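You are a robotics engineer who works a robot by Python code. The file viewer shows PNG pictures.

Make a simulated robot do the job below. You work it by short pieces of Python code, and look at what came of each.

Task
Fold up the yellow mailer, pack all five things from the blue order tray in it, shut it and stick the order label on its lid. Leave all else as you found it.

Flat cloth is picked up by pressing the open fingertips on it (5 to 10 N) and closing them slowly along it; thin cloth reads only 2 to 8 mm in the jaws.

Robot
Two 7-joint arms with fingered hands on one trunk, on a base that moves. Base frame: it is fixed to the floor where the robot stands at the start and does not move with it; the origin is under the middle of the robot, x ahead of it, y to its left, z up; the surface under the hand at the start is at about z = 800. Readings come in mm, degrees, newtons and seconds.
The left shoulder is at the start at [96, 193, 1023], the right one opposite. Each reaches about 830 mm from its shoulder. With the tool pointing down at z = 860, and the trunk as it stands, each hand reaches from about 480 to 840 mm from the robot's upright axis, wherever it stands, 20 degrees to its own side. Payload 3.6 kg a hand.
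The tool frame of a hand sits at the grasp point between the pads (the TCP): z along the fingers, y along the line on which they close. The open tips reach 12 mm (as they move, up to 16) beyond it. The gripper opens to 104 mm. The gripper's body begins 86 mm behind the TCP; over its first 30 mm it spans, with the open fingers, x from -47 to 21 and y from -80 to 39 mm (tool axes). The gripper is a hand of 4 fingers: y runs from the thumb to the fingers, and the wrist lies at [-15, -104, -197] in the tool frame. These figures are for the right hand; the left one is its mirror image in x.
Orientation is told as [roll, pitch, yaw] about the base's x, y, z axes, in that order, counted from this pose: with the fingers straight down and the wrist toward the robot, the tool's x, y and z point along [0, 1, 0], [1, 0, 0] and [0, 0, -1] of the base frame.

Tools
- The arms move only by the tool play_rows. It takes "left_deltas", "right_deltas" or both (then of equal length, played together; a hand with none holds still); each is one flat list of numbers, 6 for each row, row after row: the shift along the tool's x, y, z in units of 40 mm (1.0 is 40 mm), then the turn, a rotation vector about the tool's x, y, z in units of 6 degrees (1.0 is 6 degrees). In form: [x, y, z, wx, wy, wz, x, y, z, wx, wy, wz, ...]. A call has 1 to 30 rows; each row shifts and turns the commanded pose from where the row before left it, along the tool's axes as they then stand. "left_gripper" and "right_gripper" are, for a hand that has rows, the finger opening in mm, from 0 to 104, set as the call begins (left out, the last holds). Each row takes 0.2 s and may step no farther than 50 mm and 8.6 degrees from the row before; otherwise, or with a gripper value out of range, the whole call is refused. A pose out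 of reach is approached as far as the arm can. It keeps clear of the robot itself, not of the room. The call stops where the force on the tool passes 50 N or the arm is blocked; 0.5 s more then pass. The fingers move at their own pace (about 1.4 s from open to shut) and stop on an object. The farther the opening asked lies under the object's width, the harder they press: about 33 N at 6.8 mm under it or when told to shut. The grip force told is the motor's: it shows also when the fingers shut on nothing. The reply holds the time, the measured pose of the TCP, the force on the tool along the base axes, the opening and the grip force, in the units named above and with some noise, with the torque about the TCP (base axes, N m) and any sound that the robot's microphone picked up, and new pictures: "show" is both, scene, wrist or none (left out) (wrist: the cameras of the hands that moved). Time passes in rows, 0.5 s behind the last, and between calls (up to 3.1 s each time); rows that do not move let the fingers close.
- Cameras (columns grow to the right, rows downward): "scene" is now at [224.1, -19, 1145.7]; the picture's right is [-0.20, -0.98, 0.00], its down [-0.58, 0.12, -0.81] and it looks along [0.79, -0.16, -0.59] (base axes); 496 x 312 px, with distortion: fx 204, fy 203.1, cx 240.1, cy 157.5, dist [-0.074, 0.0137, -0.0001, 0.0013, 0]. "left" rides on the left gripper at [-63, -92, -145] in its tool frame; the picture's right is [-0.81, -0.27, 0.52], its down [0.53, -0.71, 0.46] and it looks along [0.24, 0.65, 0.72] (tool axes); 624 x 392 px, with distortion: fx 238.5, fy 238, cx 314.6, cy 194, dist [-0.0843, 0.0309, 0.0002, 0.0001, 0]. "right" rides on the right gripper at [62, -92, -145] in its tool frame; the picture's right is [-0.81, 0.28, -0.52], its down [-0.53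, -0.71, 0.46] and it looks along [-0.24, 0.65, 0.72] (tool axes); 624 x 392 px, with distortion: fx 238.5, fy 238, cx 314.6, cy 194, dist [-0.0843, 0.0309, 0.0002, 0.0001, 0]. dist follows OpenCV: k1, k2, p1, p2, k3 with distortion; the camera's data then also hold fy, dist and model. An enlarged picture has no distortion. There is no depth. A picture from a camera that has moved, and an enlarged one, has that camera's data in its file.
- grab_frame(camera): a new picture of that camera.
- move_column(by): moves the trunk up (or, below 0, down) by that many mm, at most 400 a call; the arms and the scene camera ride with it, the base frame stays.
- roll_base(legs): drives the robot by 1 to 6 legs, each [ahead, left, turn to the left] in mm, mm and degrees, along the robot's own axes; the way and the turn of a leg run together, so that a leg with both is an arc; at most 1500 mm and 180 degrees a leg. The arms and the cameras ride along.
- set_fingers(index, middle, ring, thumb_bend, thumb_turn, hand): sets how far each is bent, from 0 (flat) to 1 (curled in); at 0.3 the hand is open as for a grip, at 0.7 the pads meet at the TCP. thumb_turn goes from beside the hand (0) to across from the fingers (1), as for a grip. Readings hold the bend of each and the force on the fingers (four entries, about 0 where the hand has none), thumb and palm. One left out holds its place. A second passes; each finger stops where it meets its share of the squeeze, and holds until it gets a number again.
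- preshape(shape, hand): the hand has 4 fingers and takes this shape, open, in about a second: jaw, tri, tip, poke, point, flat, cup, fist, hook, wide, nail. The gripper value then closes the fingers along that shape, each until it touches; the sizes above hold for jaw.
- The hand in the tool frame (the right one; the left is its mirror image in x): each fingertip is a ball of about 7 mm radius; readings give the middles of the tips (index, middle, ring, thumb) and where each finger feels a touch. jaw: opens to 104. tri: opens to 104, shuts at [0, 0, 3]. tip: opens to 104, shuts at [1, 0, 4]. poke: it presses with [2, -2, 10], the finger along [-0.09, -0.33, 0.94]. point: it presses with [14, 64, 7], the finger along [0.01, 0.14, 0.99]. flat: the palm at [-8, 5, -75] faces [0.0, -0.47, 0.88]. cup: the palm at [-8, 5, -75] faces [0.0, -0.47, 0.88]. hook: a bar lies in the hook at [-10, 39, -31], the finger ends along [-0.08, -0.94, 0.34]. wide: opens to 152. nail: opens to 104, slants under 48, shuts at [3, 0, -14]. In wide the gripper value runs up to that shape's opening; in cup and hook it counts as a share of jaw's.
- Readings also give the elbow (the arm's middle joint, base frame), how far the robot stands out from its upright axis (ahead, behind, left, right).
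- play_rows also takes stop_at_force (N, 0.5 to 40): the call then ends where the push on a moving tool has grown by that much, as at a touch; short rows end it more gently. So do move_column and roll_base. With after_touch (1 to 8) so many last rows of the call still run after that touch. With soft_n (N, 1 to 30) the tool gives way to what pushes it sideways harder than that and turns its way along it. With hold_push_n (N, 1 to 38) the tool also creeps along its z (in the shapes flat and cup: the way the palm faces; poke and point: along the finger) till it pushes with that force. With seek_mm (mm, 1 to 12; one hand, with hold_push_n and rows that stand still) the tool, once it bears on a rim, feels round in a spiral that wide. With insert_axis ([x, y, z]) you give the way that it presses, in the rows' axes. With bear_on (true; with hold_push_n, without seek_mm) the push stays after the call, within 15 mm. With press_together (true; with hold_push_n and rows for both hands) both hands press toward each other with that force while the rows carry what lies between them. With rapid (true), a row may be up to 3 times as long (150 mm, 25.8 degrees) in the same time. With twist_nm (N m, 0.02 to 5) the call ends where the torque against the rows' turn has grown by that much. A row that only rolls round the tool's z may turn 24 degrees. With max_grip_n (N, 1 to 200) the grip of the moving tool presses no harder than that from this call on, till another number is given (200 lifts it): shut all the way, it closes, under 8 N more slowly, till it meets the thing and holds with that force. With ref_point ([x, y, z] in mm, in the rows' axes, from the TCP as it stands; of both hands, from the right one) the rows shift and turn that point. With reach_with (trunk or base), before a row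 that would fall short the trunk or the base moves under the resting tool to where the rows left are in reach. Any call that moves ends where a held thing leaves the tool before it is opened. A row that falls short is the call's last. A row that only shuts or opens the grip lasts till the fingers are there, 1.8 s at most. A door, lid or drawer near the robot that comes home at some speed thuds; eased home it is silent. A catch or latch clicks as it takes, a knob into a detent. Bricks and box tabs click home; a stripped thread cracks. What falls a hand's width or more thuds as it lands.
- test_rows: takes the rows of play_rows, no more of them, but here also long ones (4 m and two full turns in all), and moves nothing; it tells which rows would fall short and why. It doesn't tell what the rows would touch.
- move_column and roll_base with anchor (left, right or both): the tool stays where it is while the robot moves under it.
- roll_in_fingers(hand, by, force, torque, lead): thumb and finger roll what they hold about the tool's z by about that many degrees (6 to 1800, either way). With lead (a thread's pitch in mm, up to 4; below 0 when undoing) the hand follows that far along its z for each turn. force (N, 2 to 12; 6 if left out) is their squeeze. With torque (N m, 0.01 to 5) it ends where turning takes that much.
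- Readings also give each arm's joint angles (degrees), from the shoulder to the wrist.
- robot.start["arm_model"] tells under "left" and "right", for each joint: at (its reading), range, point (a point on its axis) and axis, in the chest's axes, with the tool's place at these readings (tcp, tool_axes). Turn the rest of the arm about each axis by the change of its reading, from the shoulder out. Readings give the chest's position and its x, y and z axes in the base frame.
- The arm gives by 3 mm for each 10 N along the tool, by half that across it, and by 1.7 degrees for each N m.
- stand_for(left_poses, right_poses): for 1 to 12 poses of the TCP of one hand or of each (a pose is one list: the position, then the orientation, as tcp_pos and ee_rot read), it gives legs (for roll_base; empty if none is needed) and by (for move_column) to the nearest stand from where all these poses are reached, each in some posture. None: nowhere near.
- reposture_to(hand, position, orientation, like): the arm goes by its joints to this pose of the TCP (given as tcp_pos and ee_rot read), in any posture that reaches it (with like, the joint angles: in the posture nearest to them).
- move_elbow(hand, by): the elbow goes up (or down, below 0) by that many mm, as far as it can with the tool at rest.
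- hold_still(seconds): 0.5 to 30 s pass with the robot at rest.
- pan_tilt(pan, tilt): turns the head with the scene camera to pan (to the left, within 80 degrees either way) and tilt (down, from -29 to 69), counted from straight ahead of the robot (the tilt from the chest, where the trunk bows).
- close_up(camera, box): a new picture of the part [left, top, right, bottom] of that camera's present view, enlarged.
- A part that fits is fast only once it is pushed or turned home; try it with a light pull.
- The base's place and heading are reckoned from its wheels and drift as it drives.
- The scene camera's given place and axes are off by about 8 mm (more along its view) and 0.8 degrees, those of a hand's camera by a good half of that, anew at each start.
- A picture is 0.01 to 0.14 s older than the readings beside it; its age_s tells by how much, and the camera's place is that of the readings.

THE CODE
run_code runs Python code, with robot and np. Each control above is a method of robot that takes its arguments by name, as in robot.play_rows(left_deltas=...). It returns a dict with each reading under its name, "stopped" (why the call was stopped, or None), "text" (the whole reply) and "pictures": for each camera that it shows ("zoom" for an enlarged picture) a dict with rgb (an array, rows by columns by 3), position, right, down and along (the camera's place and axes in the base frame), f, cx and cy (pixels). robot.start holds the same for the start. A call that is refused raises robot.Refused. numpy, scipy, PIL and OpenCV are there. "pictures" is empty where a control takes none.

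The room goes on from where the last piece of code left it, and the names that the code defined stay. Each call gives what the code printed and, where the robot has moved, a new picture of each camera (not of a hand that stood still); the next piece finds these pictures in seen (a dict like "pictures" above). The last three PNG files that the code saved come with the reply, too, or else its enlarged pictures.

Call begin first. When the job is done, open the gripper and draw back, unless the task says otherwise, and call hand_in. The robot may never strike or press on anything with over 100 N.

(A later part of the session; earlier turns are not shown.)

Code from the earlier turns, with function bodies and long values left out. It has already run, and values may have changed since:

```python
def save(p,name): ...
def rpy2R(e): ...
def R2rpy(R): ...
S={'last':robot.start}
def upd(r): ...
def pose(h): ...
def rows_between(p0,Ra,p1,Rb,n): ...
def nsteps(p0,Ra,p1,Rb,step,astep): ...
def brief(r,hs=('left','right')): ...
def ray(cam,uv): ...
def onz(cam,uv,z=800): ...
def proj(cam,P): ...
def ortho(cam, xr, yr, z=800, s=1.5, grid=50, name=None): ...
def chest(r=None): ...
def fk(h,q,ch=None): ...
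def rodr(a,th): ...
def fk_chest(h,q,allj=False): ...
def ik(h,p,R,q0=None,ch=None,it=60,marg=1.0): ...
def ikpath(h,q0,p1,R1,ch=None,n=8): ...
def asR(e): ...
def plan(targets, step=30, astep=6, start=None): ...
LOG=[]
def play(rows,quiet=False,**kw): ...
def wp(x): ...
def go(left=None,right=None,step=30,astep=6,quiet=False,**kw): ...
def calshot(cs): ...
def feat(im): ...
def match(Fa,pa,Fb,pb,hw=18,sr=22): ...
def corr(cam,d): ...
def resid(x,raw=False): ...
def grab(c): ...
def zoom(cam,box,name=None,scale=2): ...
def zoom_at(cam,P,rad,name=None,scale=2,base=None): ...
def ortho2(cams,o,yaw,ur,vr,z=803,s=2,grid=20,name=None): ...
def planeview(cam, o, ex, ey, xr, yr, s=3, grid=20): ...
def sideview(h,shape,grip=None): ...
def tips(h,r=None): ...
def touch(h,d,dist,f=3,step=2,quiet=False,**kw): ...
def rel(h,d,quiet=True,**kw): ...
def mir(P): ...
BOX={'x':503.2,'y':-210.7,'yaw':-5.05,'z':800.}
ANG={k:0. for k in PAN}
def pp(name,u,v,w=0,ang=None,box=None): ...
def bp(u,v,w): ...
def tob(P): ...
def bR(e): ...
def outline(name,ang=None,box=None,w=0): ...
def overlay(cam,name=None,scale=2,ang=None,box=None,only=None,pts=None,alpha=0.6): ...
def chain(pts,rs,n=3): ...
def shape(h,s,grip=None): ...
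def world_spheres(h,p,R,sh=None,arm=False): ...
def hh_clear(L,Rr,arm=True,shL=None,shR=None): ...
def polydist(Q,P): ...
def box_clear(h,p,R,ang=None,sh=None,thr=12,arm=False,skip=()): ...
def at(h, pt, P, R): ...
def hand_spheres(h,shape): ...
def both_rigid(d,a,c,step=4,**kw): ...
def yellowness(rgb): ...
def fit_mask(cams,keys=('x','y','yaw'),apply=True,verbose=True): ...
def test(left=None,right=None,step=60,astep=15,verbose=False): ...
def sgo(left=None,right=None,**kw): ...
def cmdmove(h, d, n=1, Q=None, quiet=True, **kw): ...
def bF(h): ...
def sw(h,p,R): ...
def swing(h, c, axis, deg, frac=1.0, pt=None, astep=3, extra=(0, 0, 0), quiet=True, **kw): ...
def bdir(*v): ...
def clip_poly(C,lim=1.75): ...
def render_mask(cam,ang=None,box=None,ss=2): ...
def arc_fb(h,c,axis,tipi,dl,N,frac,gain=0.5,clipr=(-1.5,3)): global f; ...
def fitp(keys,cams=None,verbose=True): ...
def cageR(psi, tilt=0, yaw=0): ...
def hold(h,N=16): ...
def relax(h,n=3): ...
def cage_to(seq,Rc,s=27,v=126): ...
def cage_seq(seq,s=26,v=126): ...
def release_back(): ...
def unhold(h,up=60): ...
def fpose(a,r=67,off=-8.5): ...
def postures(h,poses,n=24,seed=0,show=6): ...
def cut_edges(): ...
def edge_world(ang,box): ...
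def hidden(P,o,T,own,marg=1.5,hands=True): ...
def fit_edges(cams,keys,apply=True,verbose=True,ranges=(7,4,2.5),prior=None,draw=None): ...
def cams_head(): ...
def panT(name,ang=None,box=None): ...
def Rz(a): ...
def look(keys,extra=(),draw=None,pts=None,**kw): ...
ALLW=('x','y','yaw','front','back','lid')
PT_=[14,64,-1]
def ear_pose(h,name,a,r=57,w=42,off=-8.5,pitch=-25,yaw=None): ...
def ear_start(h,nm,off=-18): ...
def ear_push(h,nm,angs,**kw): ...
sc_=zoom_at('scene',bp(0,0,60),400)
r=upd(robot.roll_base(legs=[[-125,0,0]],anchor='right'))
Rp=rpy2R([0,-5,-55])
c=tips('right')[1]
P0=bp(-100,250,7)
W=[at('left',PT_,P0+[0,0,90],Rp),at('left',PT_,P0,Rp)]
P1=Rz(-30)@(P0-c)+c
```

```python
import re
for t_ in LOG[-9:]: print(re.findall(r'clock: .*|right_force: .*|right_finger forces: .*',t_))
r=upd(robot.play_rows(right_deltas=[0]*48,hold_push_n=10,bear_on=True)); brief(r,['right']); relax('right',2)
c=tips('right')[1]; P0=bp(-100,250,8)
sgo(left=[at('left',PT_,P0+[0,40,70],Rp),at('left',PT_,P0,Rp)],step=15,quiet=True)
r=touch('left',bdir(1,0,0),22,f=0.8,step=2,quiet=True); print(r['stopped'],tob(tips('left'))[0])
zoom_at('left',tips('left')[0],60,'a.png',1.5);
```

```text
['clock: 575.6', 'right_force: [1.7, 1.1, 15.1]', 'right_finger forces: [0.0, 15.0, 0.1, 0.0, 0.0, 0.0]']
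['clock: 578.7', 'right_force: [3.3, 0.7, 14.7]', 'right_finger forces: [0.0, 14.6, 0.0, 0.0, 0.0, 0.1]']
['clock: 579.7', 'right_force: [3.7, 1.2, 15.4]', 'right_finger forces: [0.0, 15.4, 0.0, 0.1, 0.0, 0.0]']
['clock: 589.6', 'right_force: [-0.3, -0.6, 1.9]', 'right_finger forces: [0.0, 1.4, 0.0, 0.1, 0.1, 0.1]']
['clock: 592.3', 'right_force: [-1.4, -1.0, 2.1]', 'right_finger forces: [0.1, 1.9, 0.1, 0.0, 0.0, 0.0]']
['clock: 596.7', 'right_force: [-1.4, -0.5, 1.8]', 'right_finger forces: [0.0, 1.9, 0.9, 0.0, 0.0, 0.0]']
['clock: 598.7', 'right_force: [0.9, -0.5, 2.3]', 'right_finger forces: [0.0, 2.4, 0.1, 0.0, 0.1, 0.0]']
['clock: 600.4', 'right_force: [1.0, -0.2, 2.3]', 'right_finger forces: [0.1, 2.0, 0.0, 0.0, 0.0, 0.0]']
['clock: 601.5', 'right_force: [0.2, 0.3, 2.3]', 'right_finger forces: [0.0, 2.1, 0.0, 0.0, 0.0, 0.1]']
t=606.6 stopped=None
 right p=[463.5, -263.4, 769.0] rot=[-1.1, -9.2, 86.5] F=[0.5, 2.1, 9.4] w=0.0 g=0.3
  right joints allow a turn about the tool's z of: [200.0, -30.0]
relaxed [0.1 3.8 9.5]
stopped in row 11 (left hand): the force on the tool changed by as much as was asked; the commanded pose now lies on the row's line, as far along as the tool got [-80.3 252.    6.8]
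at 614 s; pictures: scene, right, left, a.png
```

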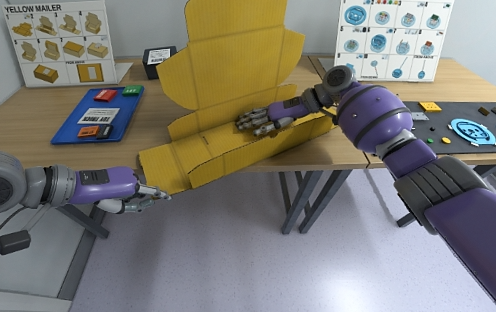

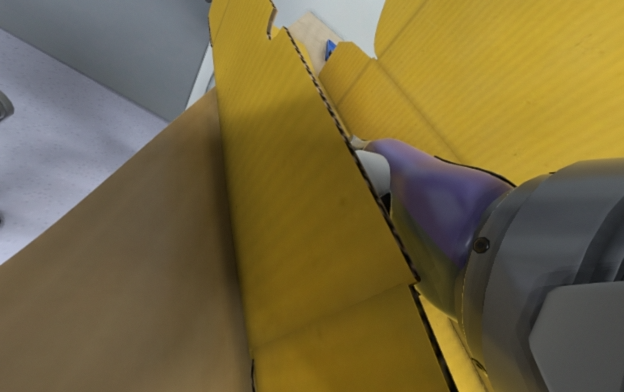

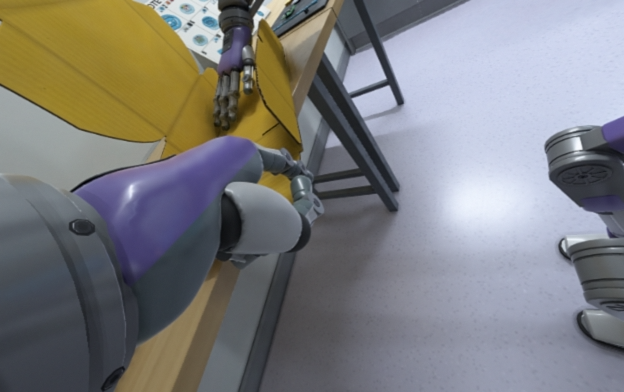

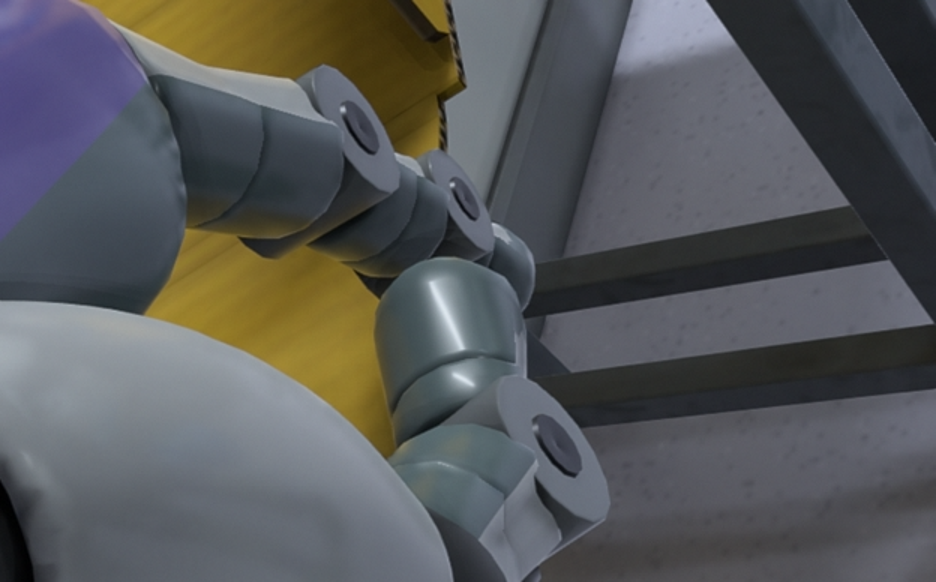

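```python
t=tips('left')[0]; t[2]=807.8
for a0,a1 in ((0,-13),(-13,-24.5)):
    W=[at('left',PT_,Rz(a)@(t-c)+c,Rp) for a in np.linspace(a0,a1,4)[1:]]
    sgo(left=W,step=4,stop_at_force=7,quiet=True)
    BOX['x'],BOX['y']=(Rz(a1-a0)@(bp(0,0,0)-c)+c)[:2]; BOX['yaw']+=a1-a0
    z=zoom_at('scene',bp(0,0,60),400); fit_mask([z])
cams=look(ALLW,('left','right'),draw=['a.png'],ranges=(8,5,3)); print(S['last']['right_force'],tob(tips('right')))
```

```text
{'x': 435.7, 'y': -193.7, 'yaw': 16.5} cost 548
{'x': 433.2, 'y': -185.5, 'yaw': 6.3} cost 693
x 435.0(0.2)  y -184.0(0.3)  yaw 6.4(0.0)  front 87.5(0.1)  back 95.1(0.3)  lid -1.8(0.6) | n 250 inl 0.86
[0.9, -0.7, 2.2] [[ 25.1  11.6  11.6]
 [ 48.7  18.1  10.1]
 [ 67.    5.8  12.1]
 [-12.  -25.1  26.3]]
at 622 s; pictures: scene, left, a.png
```

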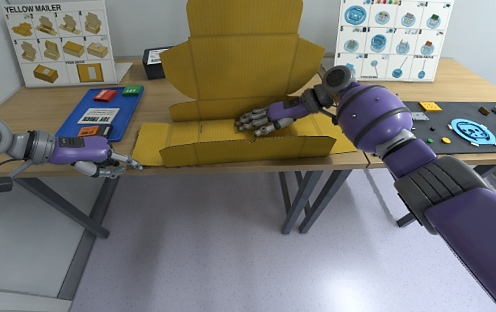

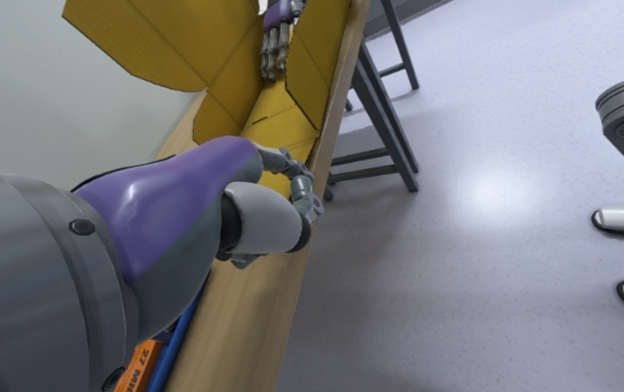

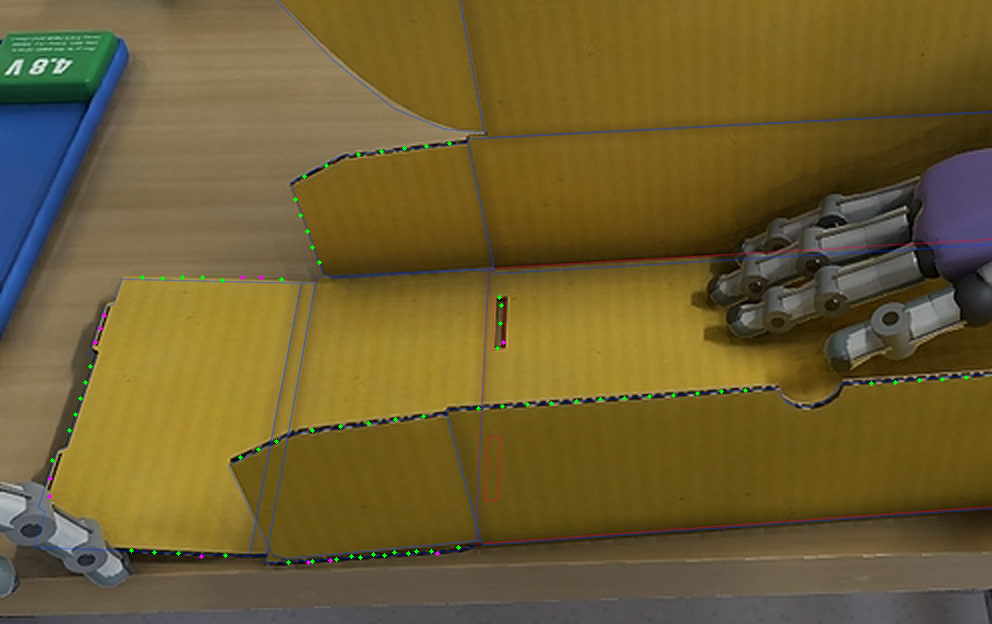

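```python
for t_ in LOG[-14:]: print(re.findall(r'clock: .*|right_force: .*|right_tcp_pos: .*|right_ee_rot: .*|chest position: .*',t_), [l for l in t_.split('\n') if ':' not in l[:30]])
```

```text
['clock: 578.7', 'right_tcp_pos: [462.7, -260.3, 773.8]', 'right_ee_rot: [-0.6, -7.1, 86.4]', 'right_force: [3.3, 0.7, 14.7]', 'chest position: [-102.5, -176.5, 1098.0]'] ["left joints allow a turn about the tool's z of: [110.0, -220.0]"]
['clock: 579.7', 'right_tcp_pos: [462.6, -259.8, 774.0]', 'right_ee_rot: [-0.7, -7.2, 86.5]', 'right_force: [3.7, 1.2, 15.4]', 'chest position: [-102.4, -176.5, 1098.0]'] ["left joints allow a turn about the tool's z of: [130.0, -90.0]"]
['clock: 589.6', 'right_tcp_pos: [461.6, -260.1, 775.5]', 'right_ee_rot: [-0.7, -7.6, 86.4]', 'right_force: [-0.3, -0.6, 1.9]', 'chest position: [37.8, -175.8, 1099.1]'] ["left joints allow a turn about the tool's z of: [20.0, -250.0]"]
['clock: 592.3', 'right_tcp_pos: [461.2, -260.2, 775.5]', 'right_ee_rot: [-0.8, -7.6, 86.7]', 'right_force: [-1.4, -1.0, 2.1]', 'chest position: [37.7, -175.7, 1099.2]'] ["left joints allow a turn about the tool's z of: [100.0, -230.0]"]
['clock: 596.7', 'right_tcp_pos: [461.4, -260.0, 775.6]', 'right_ee_rot: [-0.9, -7.6, 86.6]', 'right_force: [-1.4, -0.5, 1.8]', 'chest position: [37.8, -175.8, 1099.2]'] ["left joints allow a turn about the tool's z of: [140.0, -130.0]"]
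['clock: 598.7', 'right_tcp_pos: [461.7, -260.0, 775.9]', 'right_ee_rot: [-0.9, -7.7, 86.4]', 'right_force: [0.9, -0.5, 2.3]', 'chest position: [37.8, -175.8, 1099.2]'] ["left joints allow a turn about the tool's z of: [140.0, -130.0]"]
['clock: 600.4', 'right_tcp_pos: [461.5, -260.1, 775.5]', 'right_ee_rot: [-0.7, -7.7, 86.4]', 'right_force: [1.0, -0.2, 2.3]', 'chest position: [37.8, -175.8, 1099.2]'] ["left joints allow a turn about the tool's z of: [130.0, -200.0]"]
['clock: 601.5', 'right_tcp_pos: [461.6, -260.0, 775.5]', 'right_ee_rot: [-0.8, -7.6, 86.4]', 'right_force: [0.2, 0.3, 2.3]', 'chest position: [37.7, -175.8, 1099.6]'] ["left joints allow a turn about the tool's z of: [140.0, -190.0]"]
['clock: 607.5', 'right_tcp_pos: [464.3, -262.1, 769.1]', 'right_ee_rot: [-1.0, -9.5, 86.6]', 'right_force: [-0.2, 3.5, 10.1]', 'chest position: [-86.6, -177.2, 1099.1]'] ["right joints allow a turn about the tool's z of: [200.0, -30.0]"]
['clock: 608.7', 'right_tcp_pos: [463.4, -259.5, 770.0]', 'right_ee_rot: [-1.0, -9.9, 86.6]', 'right_force: [-0.3, 2.3, 10.1]', 'chest position: [-85.7, -177.5, 1098.8]'] ["right joints allow a turn about the tool's z of: [200.0, -30.0]"]
['clock: 611.8', 'right_tcp_pos: [463.5, -259.4, 770.0]', 'right_ee_rot: [-1.1, -10.0, 86.5]', 'right_force: [0.5, 0.8, 11.8]', 'chest position: [-85.6, -177.4, 1098.8]'] ["left joints allow a turn about the tool's z of: [210.0, -10.0]"]
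['clock: 614.4', 'right_tcp_pos: [464.7, -258.4, 773.3]', 'right_ee_rot: [-1.6, -11.2, 86.7]', 'right_force: [0.2, 2.7, 6.4]', 'chest position: [-85.4, -177.3, 1098.8]'] ["left joints allow a turn about the tool's z of: [200.0, -20.0]"]
['clock: 618.5', 'right_tcp_pos: [464.1, -260.8, 770.2]', 'right_ee_rot: [-1.2, -10.4, 86.3]', 'right_force: [0.8, -1.3, 2.5]', 'chest position: [-85.3, -177.1, 1098.1]'] ["left joints allow a turn about the tool's z of: [180.0, -100.0]"]
['clock: 622.1', 'right_tcp_pos: [463.9, -260.8, 770.1]', 'right_ee_rot: [-1.2, -10.3, 86.3]', 'right_force: [0.9, -0.7, 2.2]', 'chest position: [-85.3, -177.1, 1098.1]'] ["left joints allow a turn about the tool's z of: [160.0, -110.0]"]
at 622 s; pictures: none, as the robot has not moved
```

```python
r=upd(robot.play_rows(right_deltas=[0]*36,hold_push_n=10,bear_on=True)); c=tips('right')[1]; t=tips('left')[0]
sgo(left=[at('left',PT_,Rz(a)@(t-c)+c,Rp) for a in (-2,-4)],step=3,quiet=True)
rel('left',bdir(-15,10,5),step=6); sgo(left=([230,160,960],bR([0,-20,-70])),quiet=True,step=20)
unhold('right',60); p,R=pose('right')
sgo(right=[(p+bdir(-25,0,70),R),(bp(-70,-150,170),bR([0,0,60]))],quiet=True,step=20); shape('right','jaw')
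r=upd(robot.roll_base(legs=[[130,0,0]])); print(r['robot x, y, heading'])
z=zoom_at('scene',bp(0,0,60),400); BOX['yaw']=2.5; fit_mask([z])
cams=look(ALLW,('left','right'),draw=['a.png'],ranges=(8,5,3))
Rr=(bp(0,-25,12),bR([0,-1.5,62])); print(sw('right',*Rr),box_clear('right',*Rr,thr=25,arm=True,ang={'earFL':132,'earBL':132}))
```

```text
[-24.1, -176.5, 0.9]
{'x': 445.0, 'y': -188.6, 'yaw': 5.8} cost 2380
x 442.1(0.2)  y -193.8(0.2)  yaw 6.1(0.0)  front 89.8(0.1)  back 79.0(0.2)  lid -2.6(0.3) | n 423 inl 0.78
366 [('base', 'index', 14), ('base', 'indextip', 1), ('base', 'middle', 16), ('base', 'middletip', 0), ('base', 'ring', 19), ('base', 'ringtip', 4), ('base', 'thumb', 17), ('base', 'thumbtip', -1), ('back', 'ring', 25), ('back', 'ringtip', 22), ('table', 'thumbtip', 1)]
at 643 s; pictures: scene, right, left, a.png
```

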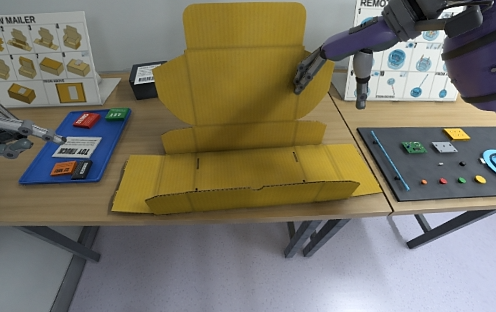

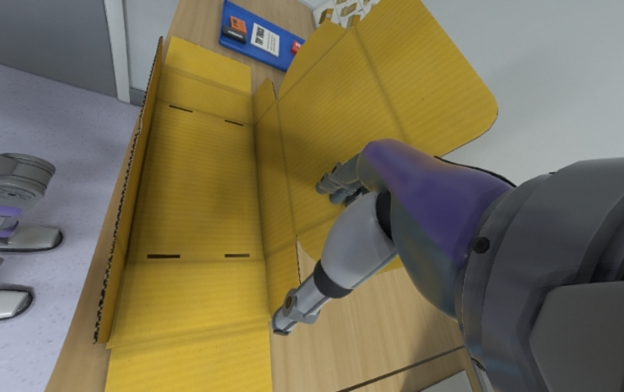

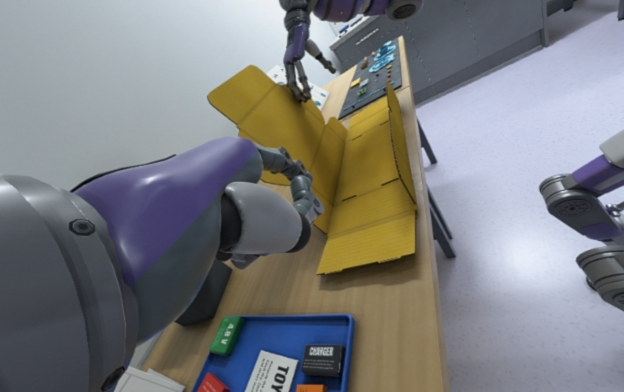

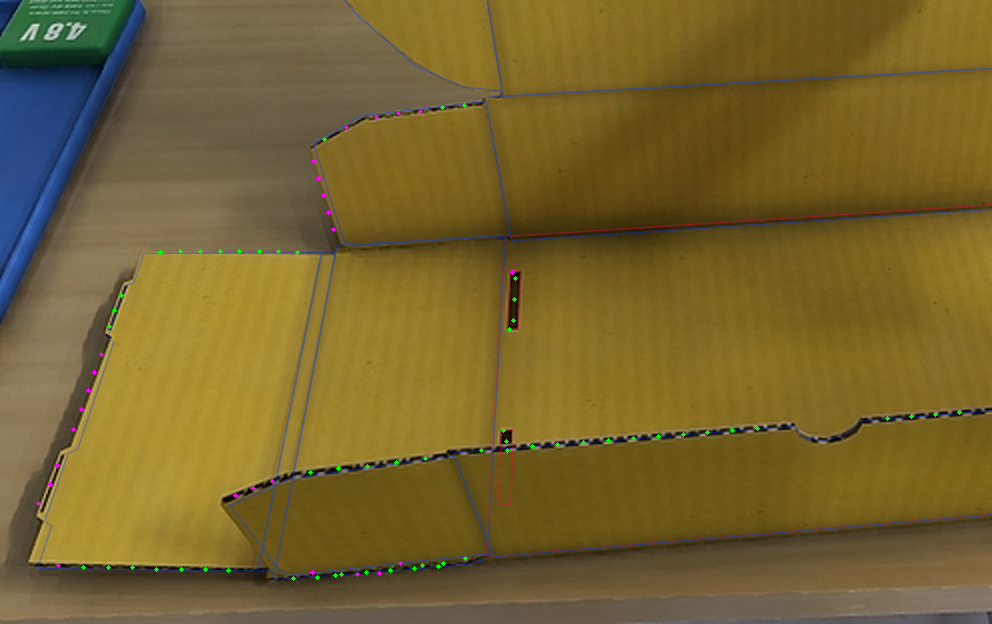

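```python
rel('right',bdir(-100,0,0),step=10)
ANG['back']=88
cams=look(ALLW+('earBL','earFL','earFR','earBR','innerL','sideL'),('left','right'),draw=['a.png','b.png'],ranges=(12,8,5,3))
```

```text
x 439.2(0.2)  y -192.1(0.2)  yaw 6.2(0.0)  front 87.7(0.1)  back 84.0(0.3)  lid -1.4(0.4)  earBL 1.6(0.4)  earFL -1.5(0.2)  earFR -0.7(0.2)  earBR 1.2(0.4)  innerL 3.2(0.8)  sideL 2.8(0.4) | n 469 inl 0.89
at 646 s; pictures: scene, right, a.png, b.png
```

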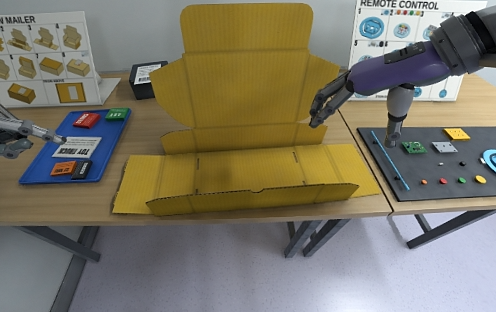

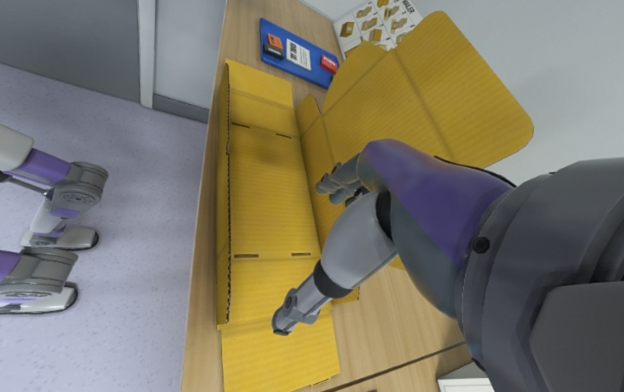

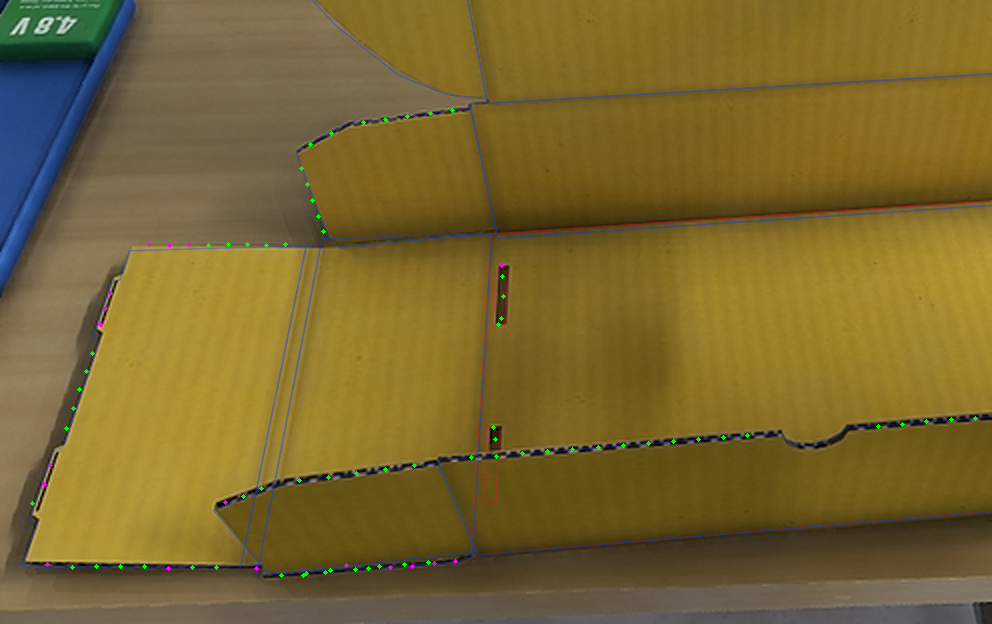

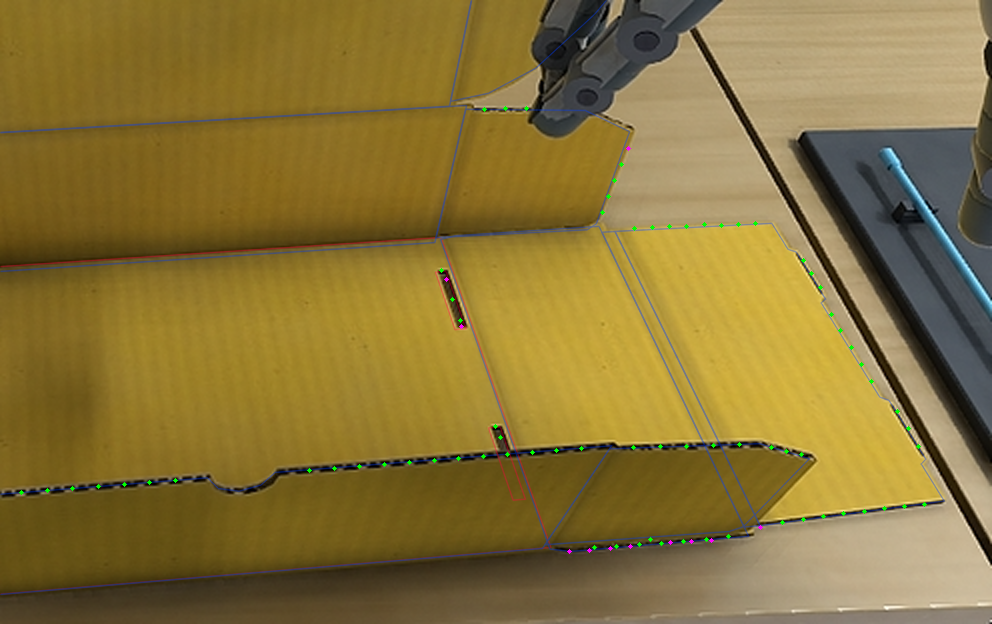

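```python
Rr=(bp(-3,-25,22),bR([0,-1.5,64]))
W=[(Rr[0]+bdir(-25,0,125),Rr[1]),(Rr[0]+[0,0,90],Rr[1]),Rr]; print([box_clear('right',*w,thr=10,arm=True) for w in W])
sgo(right=W,step=15,quiet=True); hold('right',16); relax('right',2)
def need_hold(h,N=16):
    r=upd(robot.hold_still(seconds=0.5))
    if r[h+'_mean force'][2]<0.7*N:
        r=upd(robot.play_rows(**{h+'_deltas':[0]*36},hold_push_n=N,bear_on=True)); print('pressed again',r[h+'_force'])
    assert r[h+'_force'][2]>0.55*N
ANG.update(sideL=1,innerL=6.5,earBL=0)
look(('x','y','yaw','back','front'),('right',))
def ear_push(h,nm,angs,w=24,r_=60,**kw):
    o='right' if h=='left' else 'left'; need_hold(o)
    r=sgo(**{h:[ear_pose(h,nm,a,w=w,r=r_) for a in angs]},step=4,astep=3,quiet=True,**kw); f=bF(h); print(nm,angs[-1],r['stopped'],f,S['last'][h+'_finger forces'],'hold',S['last'][o+'_mean force']); return r
W=ear_start('left','earBL'); W=[(bp(-20,330,130),W[0][1])]+W; print([box_clear('left',*w,thr=8) for w in W])
sgo(left=W,step=15,quiet=True)
r=ear_push('left','earBL',(0,10,20)); ANG['earBL']=15
look(('x','y','yaw','earBL','back'),('right',),pts=((bp(30,110,45),150),),ranges=(10,6,3),draw=['a.png','b.png']);
```

```text
[[], [], [('base', 'middletip', 10), ('base', 'thumbtip', 9)]]
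hold [-2.6, -4.0, 17.0] [0.0, 7.8, 0.0, 0.1, 8.5, 0.0] [ 16.5  30.3  12.1  31.4  23.5  11.1 -30.8 -78.6  10. ]
relaxed [-2.3 -3.4 16.3]
x 440.1(0.3)  y -192.0(0.3)  yaw 6.2(0.1)  back 85.1(0.3)  front 87.5(0.1) | n 225 inl 0.84
[[], [], [], []]
earBL 20 None [ 1.1  0.7 -0.5] [1.4, 0.0, 0.1, 0.0, 0.1, 0.0] hold [0.37, -0.43, 15.52]
x 440.3(0.2)  y -192.3(0.4)  yaw 6.3(0.1)  earBL 18.7(0.7)  back 92.5(0.4) | n 106 inl 0.88
at 669 s; pictures: scene, right, left, a.png, b.png
```

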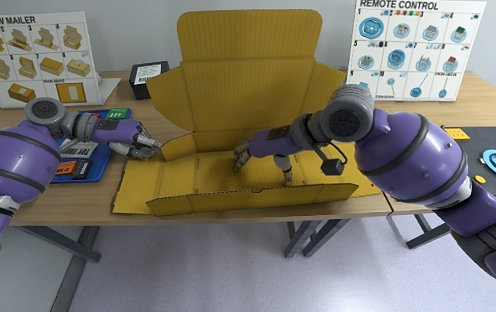

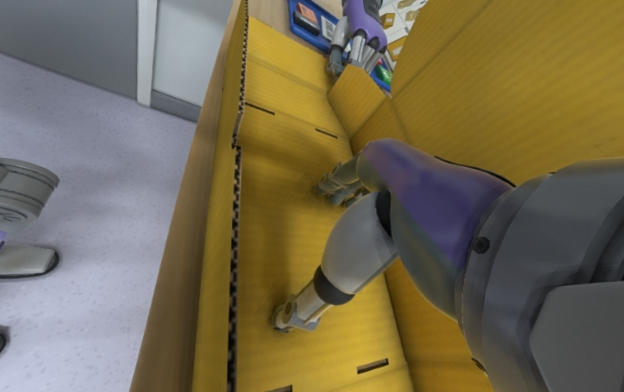

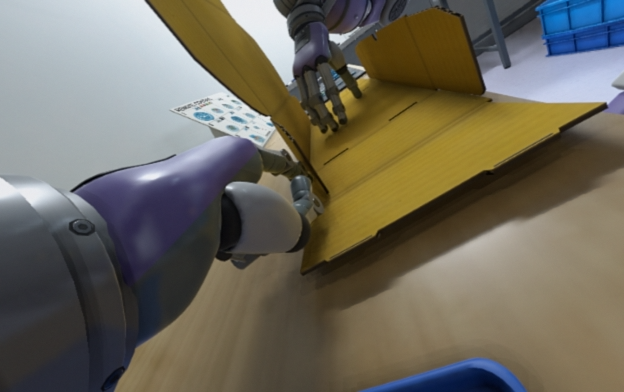

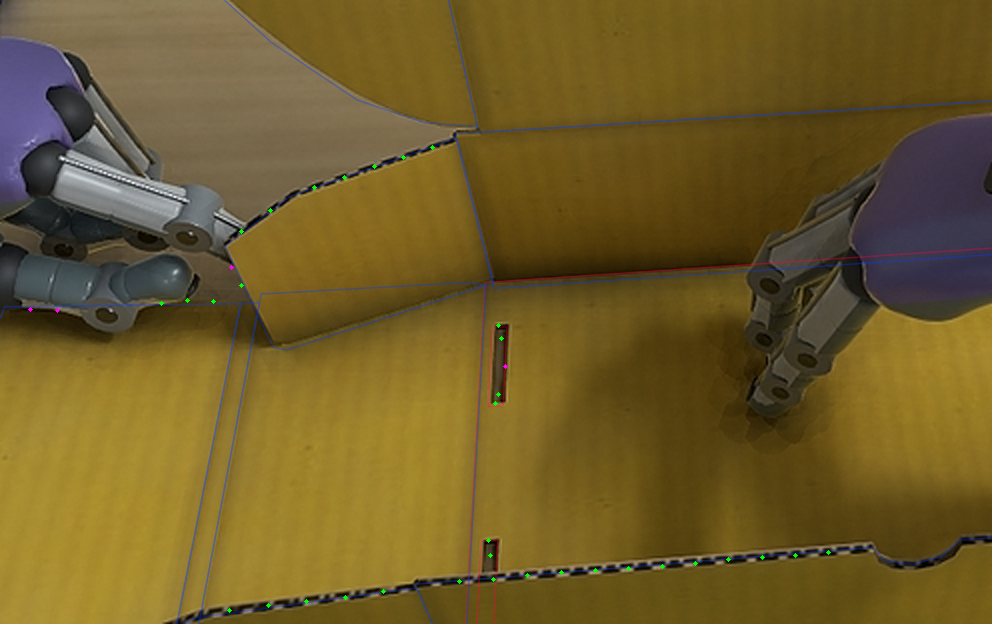

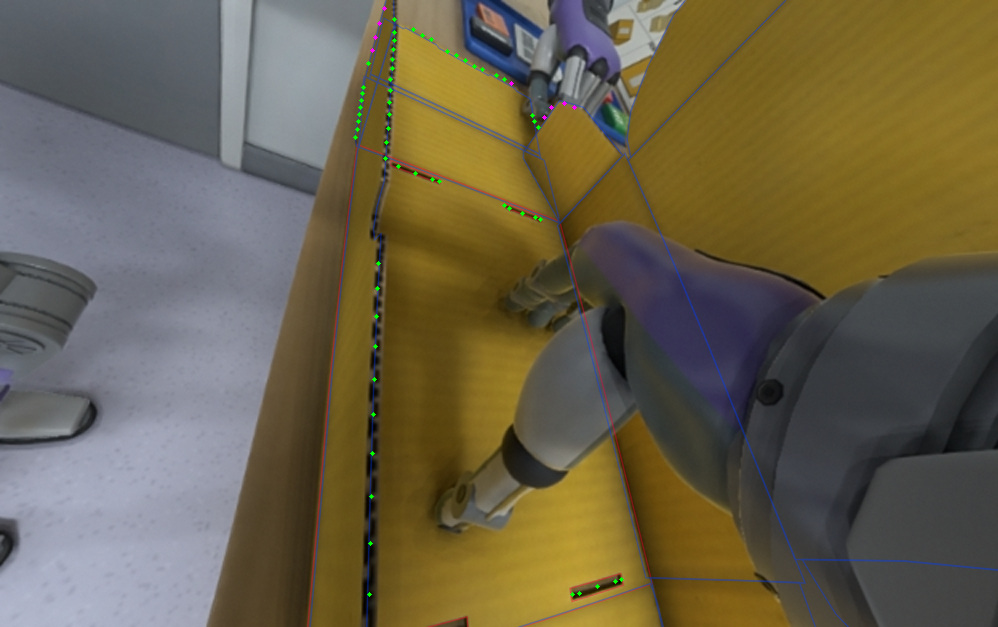

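```python
ANG['back']=90.5
r=ear_push('left','earBL',(30,45,60,75,90)); ANG['earBL']=88
look(('x','y','yaw','earBL','back'),('right',),pts=((bp(30,110,45),150),),ranges=(10,6,3)); ANG['back']=90.5
r=ear_push('left','earBL',(100,110,120,129)); ANG['earBL']=127
look(('x','y','yaw','earBL','back'),('right',),pts=((bp(30,110,45),150),),ranges=(10,6,3),draw=['a.png']); ANG['back']=90.5
r=ear_push('left','earBL',(115,100,85,72)); ANG['earBL']=90
look(('x','y','yaw','earBL','back'),('right',),pts=((bp(30,110,45),150),),ranges=(14,8,3),draw=['b.png','c.png']);
```

```text
earBL 90 None [-0.3  0.9  0.3] [0.5, 0.0, 0.1, 0.1, 0.0, 0.0] hold [0.57, -1.99, 15.53]
x 439.5(0.2)  y -192.5(0.4)  yaw 6.1(0.1)  earBL 89.8(0.3)  back 92.4(0.6) | n 101 inl 0.88
earBL 129 None [-0.3  1.  -0.1] [1.0, 0.2, 0.0, 0.0, 0.1, 0.1] hold [0.35, -2.23, 15.57]
x 439.5(0.2)  y -192.5(0.4)  yaw 6.1(0.1)  earBL 128.8(0.2)  back 92.0(0.3) | n 107 inl 0.91
earBL 72 None [-0.3 -0.2  0. ] [0.0, 0.0, 0.0, 0.0, 0.0, 0.0] hold [1.18, -0.98, 15.54]
x 440.1(0.2)  y -192.6(0.3)  yaw 6.3(0.1)  earBL 95.5(0.3)  back 91.8(0.5) | n 99 inl 0.94
at 692 s; pictures: scene, left, a.png, b.png, c.png
```

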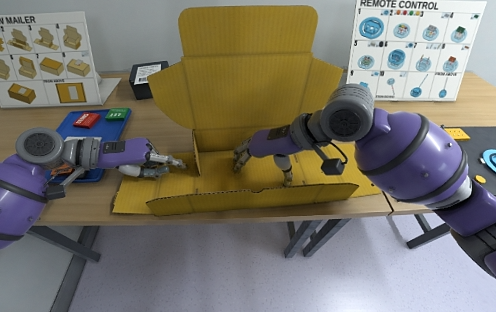

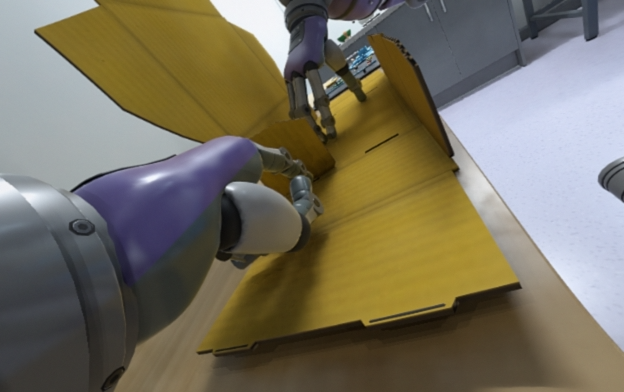

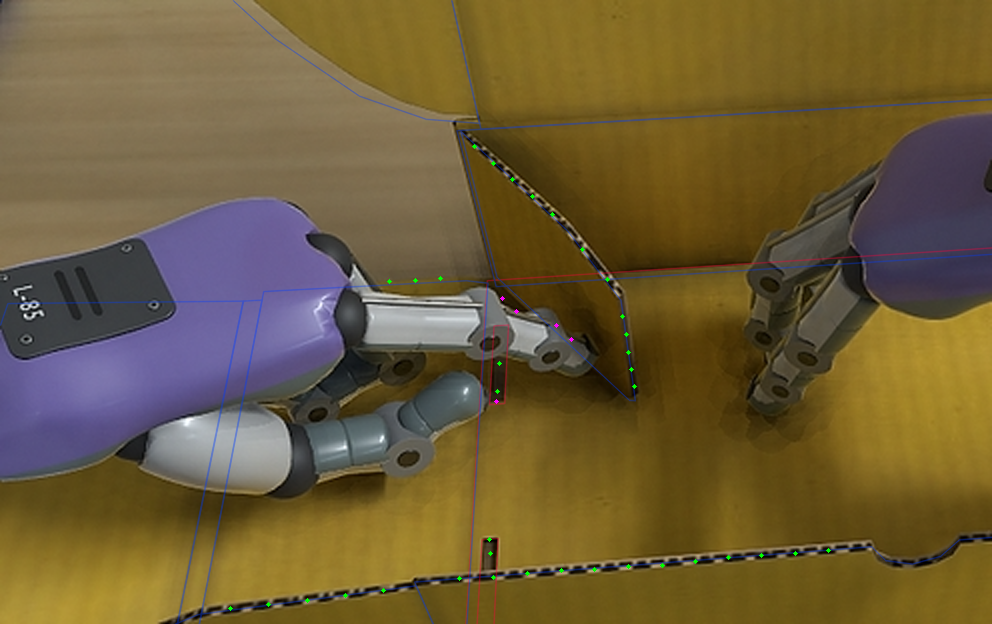

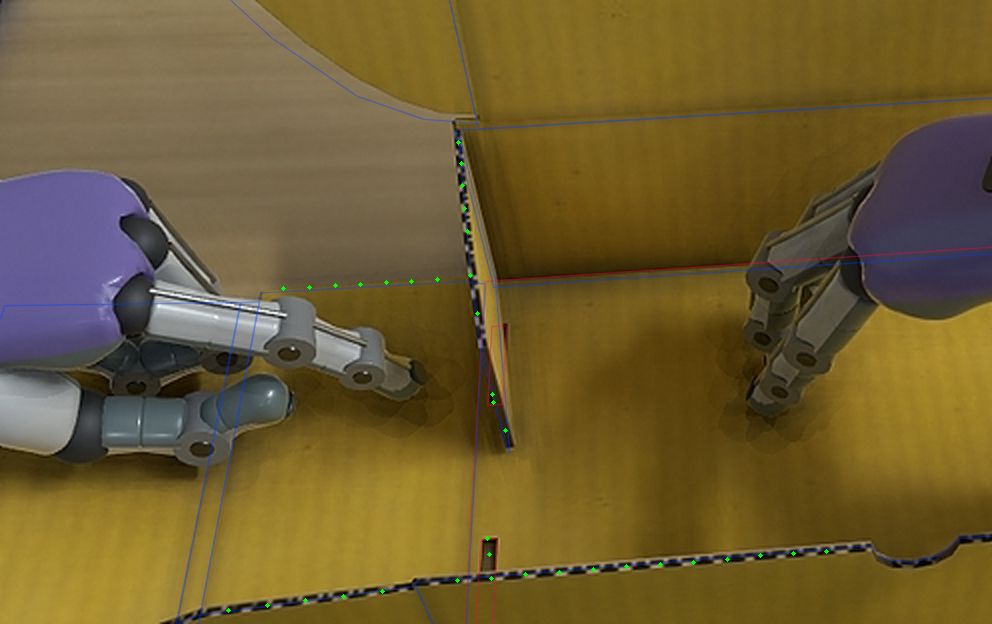

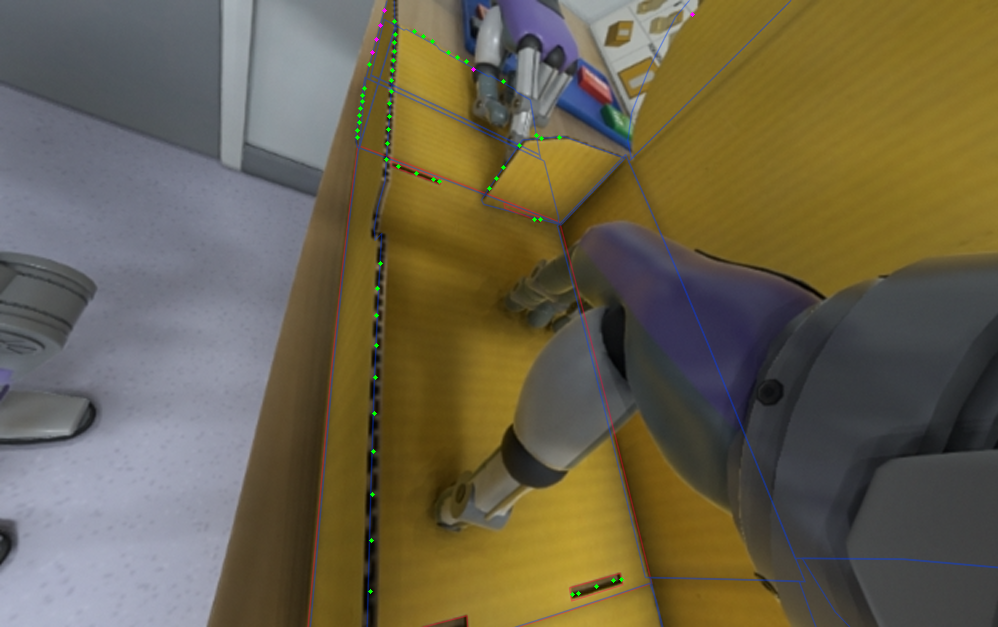

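```python
rel('left',bdir(0,105,10),step=15)
W=ear_start('left','earFL'); W=[(W[0][0]+bdir(0,30,0),W[0][1])]+W[1:]; print([box_clear('left',*w,thr=8) for w in W])
sgo(left=W,step=15,quiet=True)
def do_ear(h,nm,amax,draw=('a.png','b.png')):
    o='right' if h=='left' else 'left'; wall='front' if nm[3]=='F' else 'back'; sg=1 if nm[-1]=='L' else -1; pts=((bp(0,sg*110,45),150),)
    for seq in ((0,10,22),(35,50,65,80,90),(100,110,amax-7,amax)):
        ANG[wall]=90; r=ear_push(h,nm,seq); ANG[nm]=seq[-1]-1; y0=BOX['yaw']
        look(('x','y','yaw',nm,wall),(o,),pts=pts,ranges=(10,6,3))
        assert abs(ANG[nm]-seq[-1])<7 and abs(BOX['yaw']-y0)<1.5
    ANG[wall]=90; r=ear_push(h,nm,(112,100,85,72)); ANG[nm]=92
    look(('x','y','yaw',nm,'front','back'),(o,),pts=pts,ranges=(14,8,3),draw=draw)
do_ear('left','earFL',126)
```

```text
[[], [], [('earFL', 'index', 7), ('earFL', 'indextip', 8)]]
earFL 22 None [-1.6  0.1 -0.4] [1.1, 0.1, 0.0, 0.0, 0.0, 0.0] hold [0.17, -0.86, 15.15]
x 441.6(0.4)  y -192.5(0.3)  yaw 6.5(0.1)  earFL 24.2(0.2)  front 86.9(0.2) | n 116 inl 0.90
earFL 90 None [-0.3  0.3 -0.3] [0.5, 0.0, 0.1, 0.0, 0.1, 0.1] hold [-0.24, -1.24, 15.58]
x 441.4(0.4)  y -192.5(0.3)  yaw 6.5(0.1)  earFL 90.0(0.3)  front 85.5(0.2) | n 105 inl 0.90
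earFL 126 None [ 0.1  0.6 -0.2] [0.8, 0.1, 0.0, 0.0, 0.0, 0.0] hold [-0.6, -1.78, 15.53]
x 441.7(0.4)  y -192.4(0.4)  yaw 6.5(0.1)  earFL 124.4(0.3)  front 83.6(0.2) | n 77 inl 1.00
earFL 72 None [ 0.2 -0.1  0.1] [0.0, 0.0, 0.0, 0.1, 0.0, 0.1] hold [-0.42, -0.21, 15.54]
x 441.6(0.4)  y -192.0(0.3)  yaw 6.3(0.1)  earFL 93.4(0.3)  front 83.6(0.2)  back 91.5(0.5) | n 100 inl 0.84
at 726 s; pictures: scene, left, a.png, b.png
```

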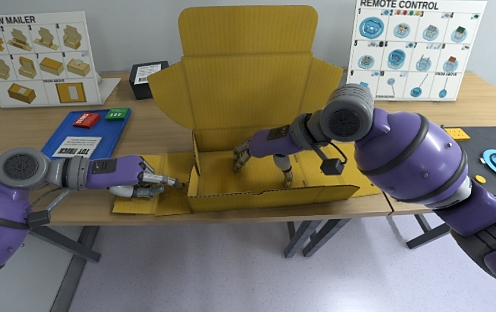

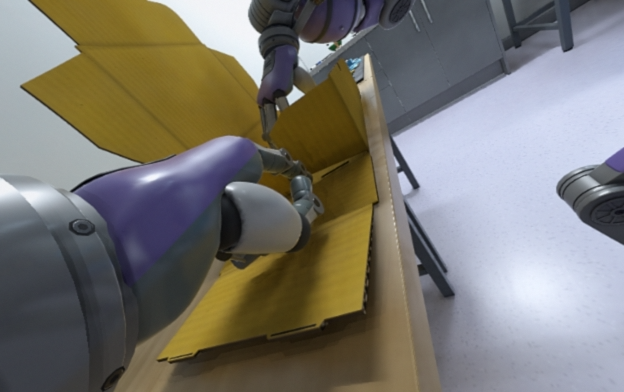

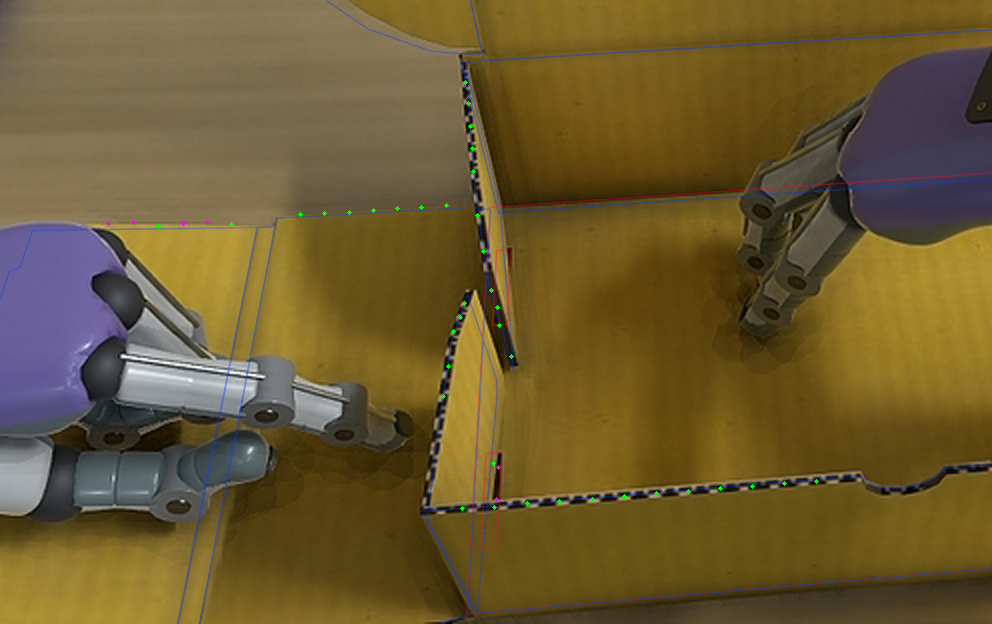

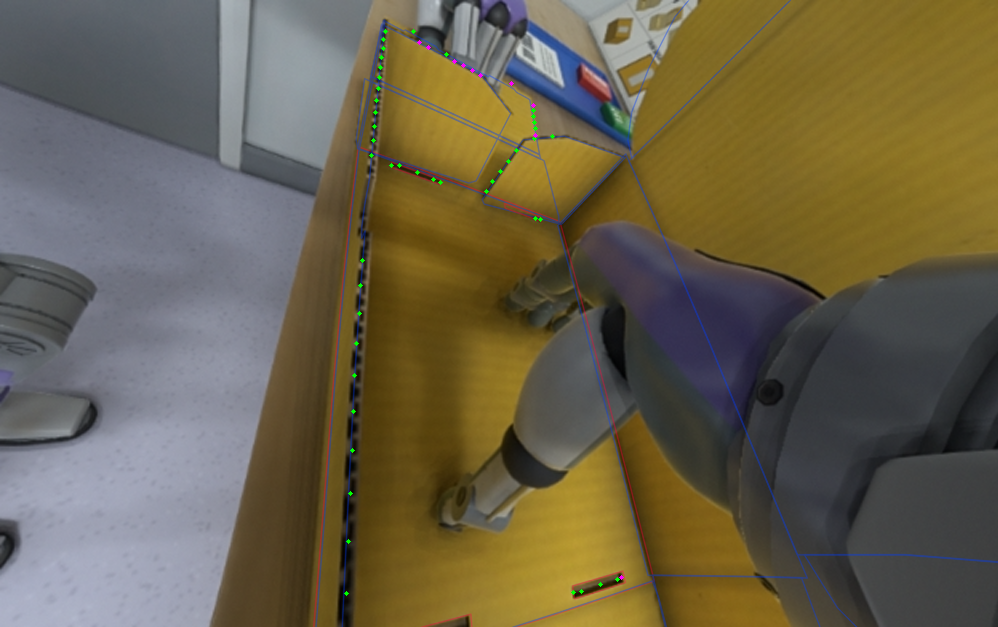

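```python
rel('left',bdir(0,90,40),step=15); sgo(left=(bp(-60,270,170),bR([0,-5,-64])),quiet=True,step=20); shape('left','jaw')
unhold('right',110); sgo(right=[(bp(-40,-60,150),None),(bp(-50,-260,160),bR([0,-20,75]))],quiet=True,step=20); shape('right','point')
L=(bp(-3,22,22),bR([0,-1.5,-62])); W=[(L[0]+bdir(-25,30,125),L[1]),(L[0]+[0,0,95],L[1]),L]; print([box_clear('left',*w,thr=12,arm=True) for w in W],box_clear('left',L[0]-[0,0,12],L[1],thr=12,skip=('base',)))
sgo(left=W,step=15,quiet=True); hold('left',16)
look(('x','y','yaw','back','front','earBR','earFR','earBL','earFL'),('left','right'),draw=['a.png','b.png'])
for a in (0,60,128):
    Rr=ear_pose('right','earBR',a,w=24,r=60); print(sw('right',*Rr),hh_clear(pose('left'),Rr),box_clear('right',*Rr,ang={'earBR':a},thr=8,arm=True))
print(S['last']['right_joint angles'],S['last']['right_elbow'])
```

```text
[[], [], [('base', 'indextip', 11), ('base', 'middletip', 10), ('base', 'thumbtip', 9), ('table', 'thumbtip', 11)]] [('table', 'thumbtip', -1)]
hold [-2.8, 4.4, 16.5] [0.0, 9.3, 0.0, 0.1, 7.5, 0.0] [ 17.  -31.4  12.4  31.4 -23.2  11.8 -32.2  74.8   9.7]
x 439.3(0.2)  y -192.0(0.3)  yaw 6.1(0.0)  back 88.2(0.1)  front 84.1(0.1)  earBR 0.5(0.4)  earFR -0.2(0.2)  earBL 86.5(0.5)  earFL 93.6(0.4) | n 320 inl 0.88
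613 (148.7, 'middle', 'indextip') [('earBR', 'index', 1), ('earBR', 'indextip', 0)]
515 (114.7, 'indextip', 'indextip') [('earBR', 'index', 6), ('earBR', 'indextip', 0)]
415 (47.6, 'indextip', 'indextip') [('earBR', 'index', 7), ('earBR', 'indextip', 0)]
[59.0, 67.6, -3.8, 100.5, 123.8, -87.2, -56.8] [146.3, -655.4, 991.2]
at 753 s; pictures: scene, right, left, a.png, b.png
```

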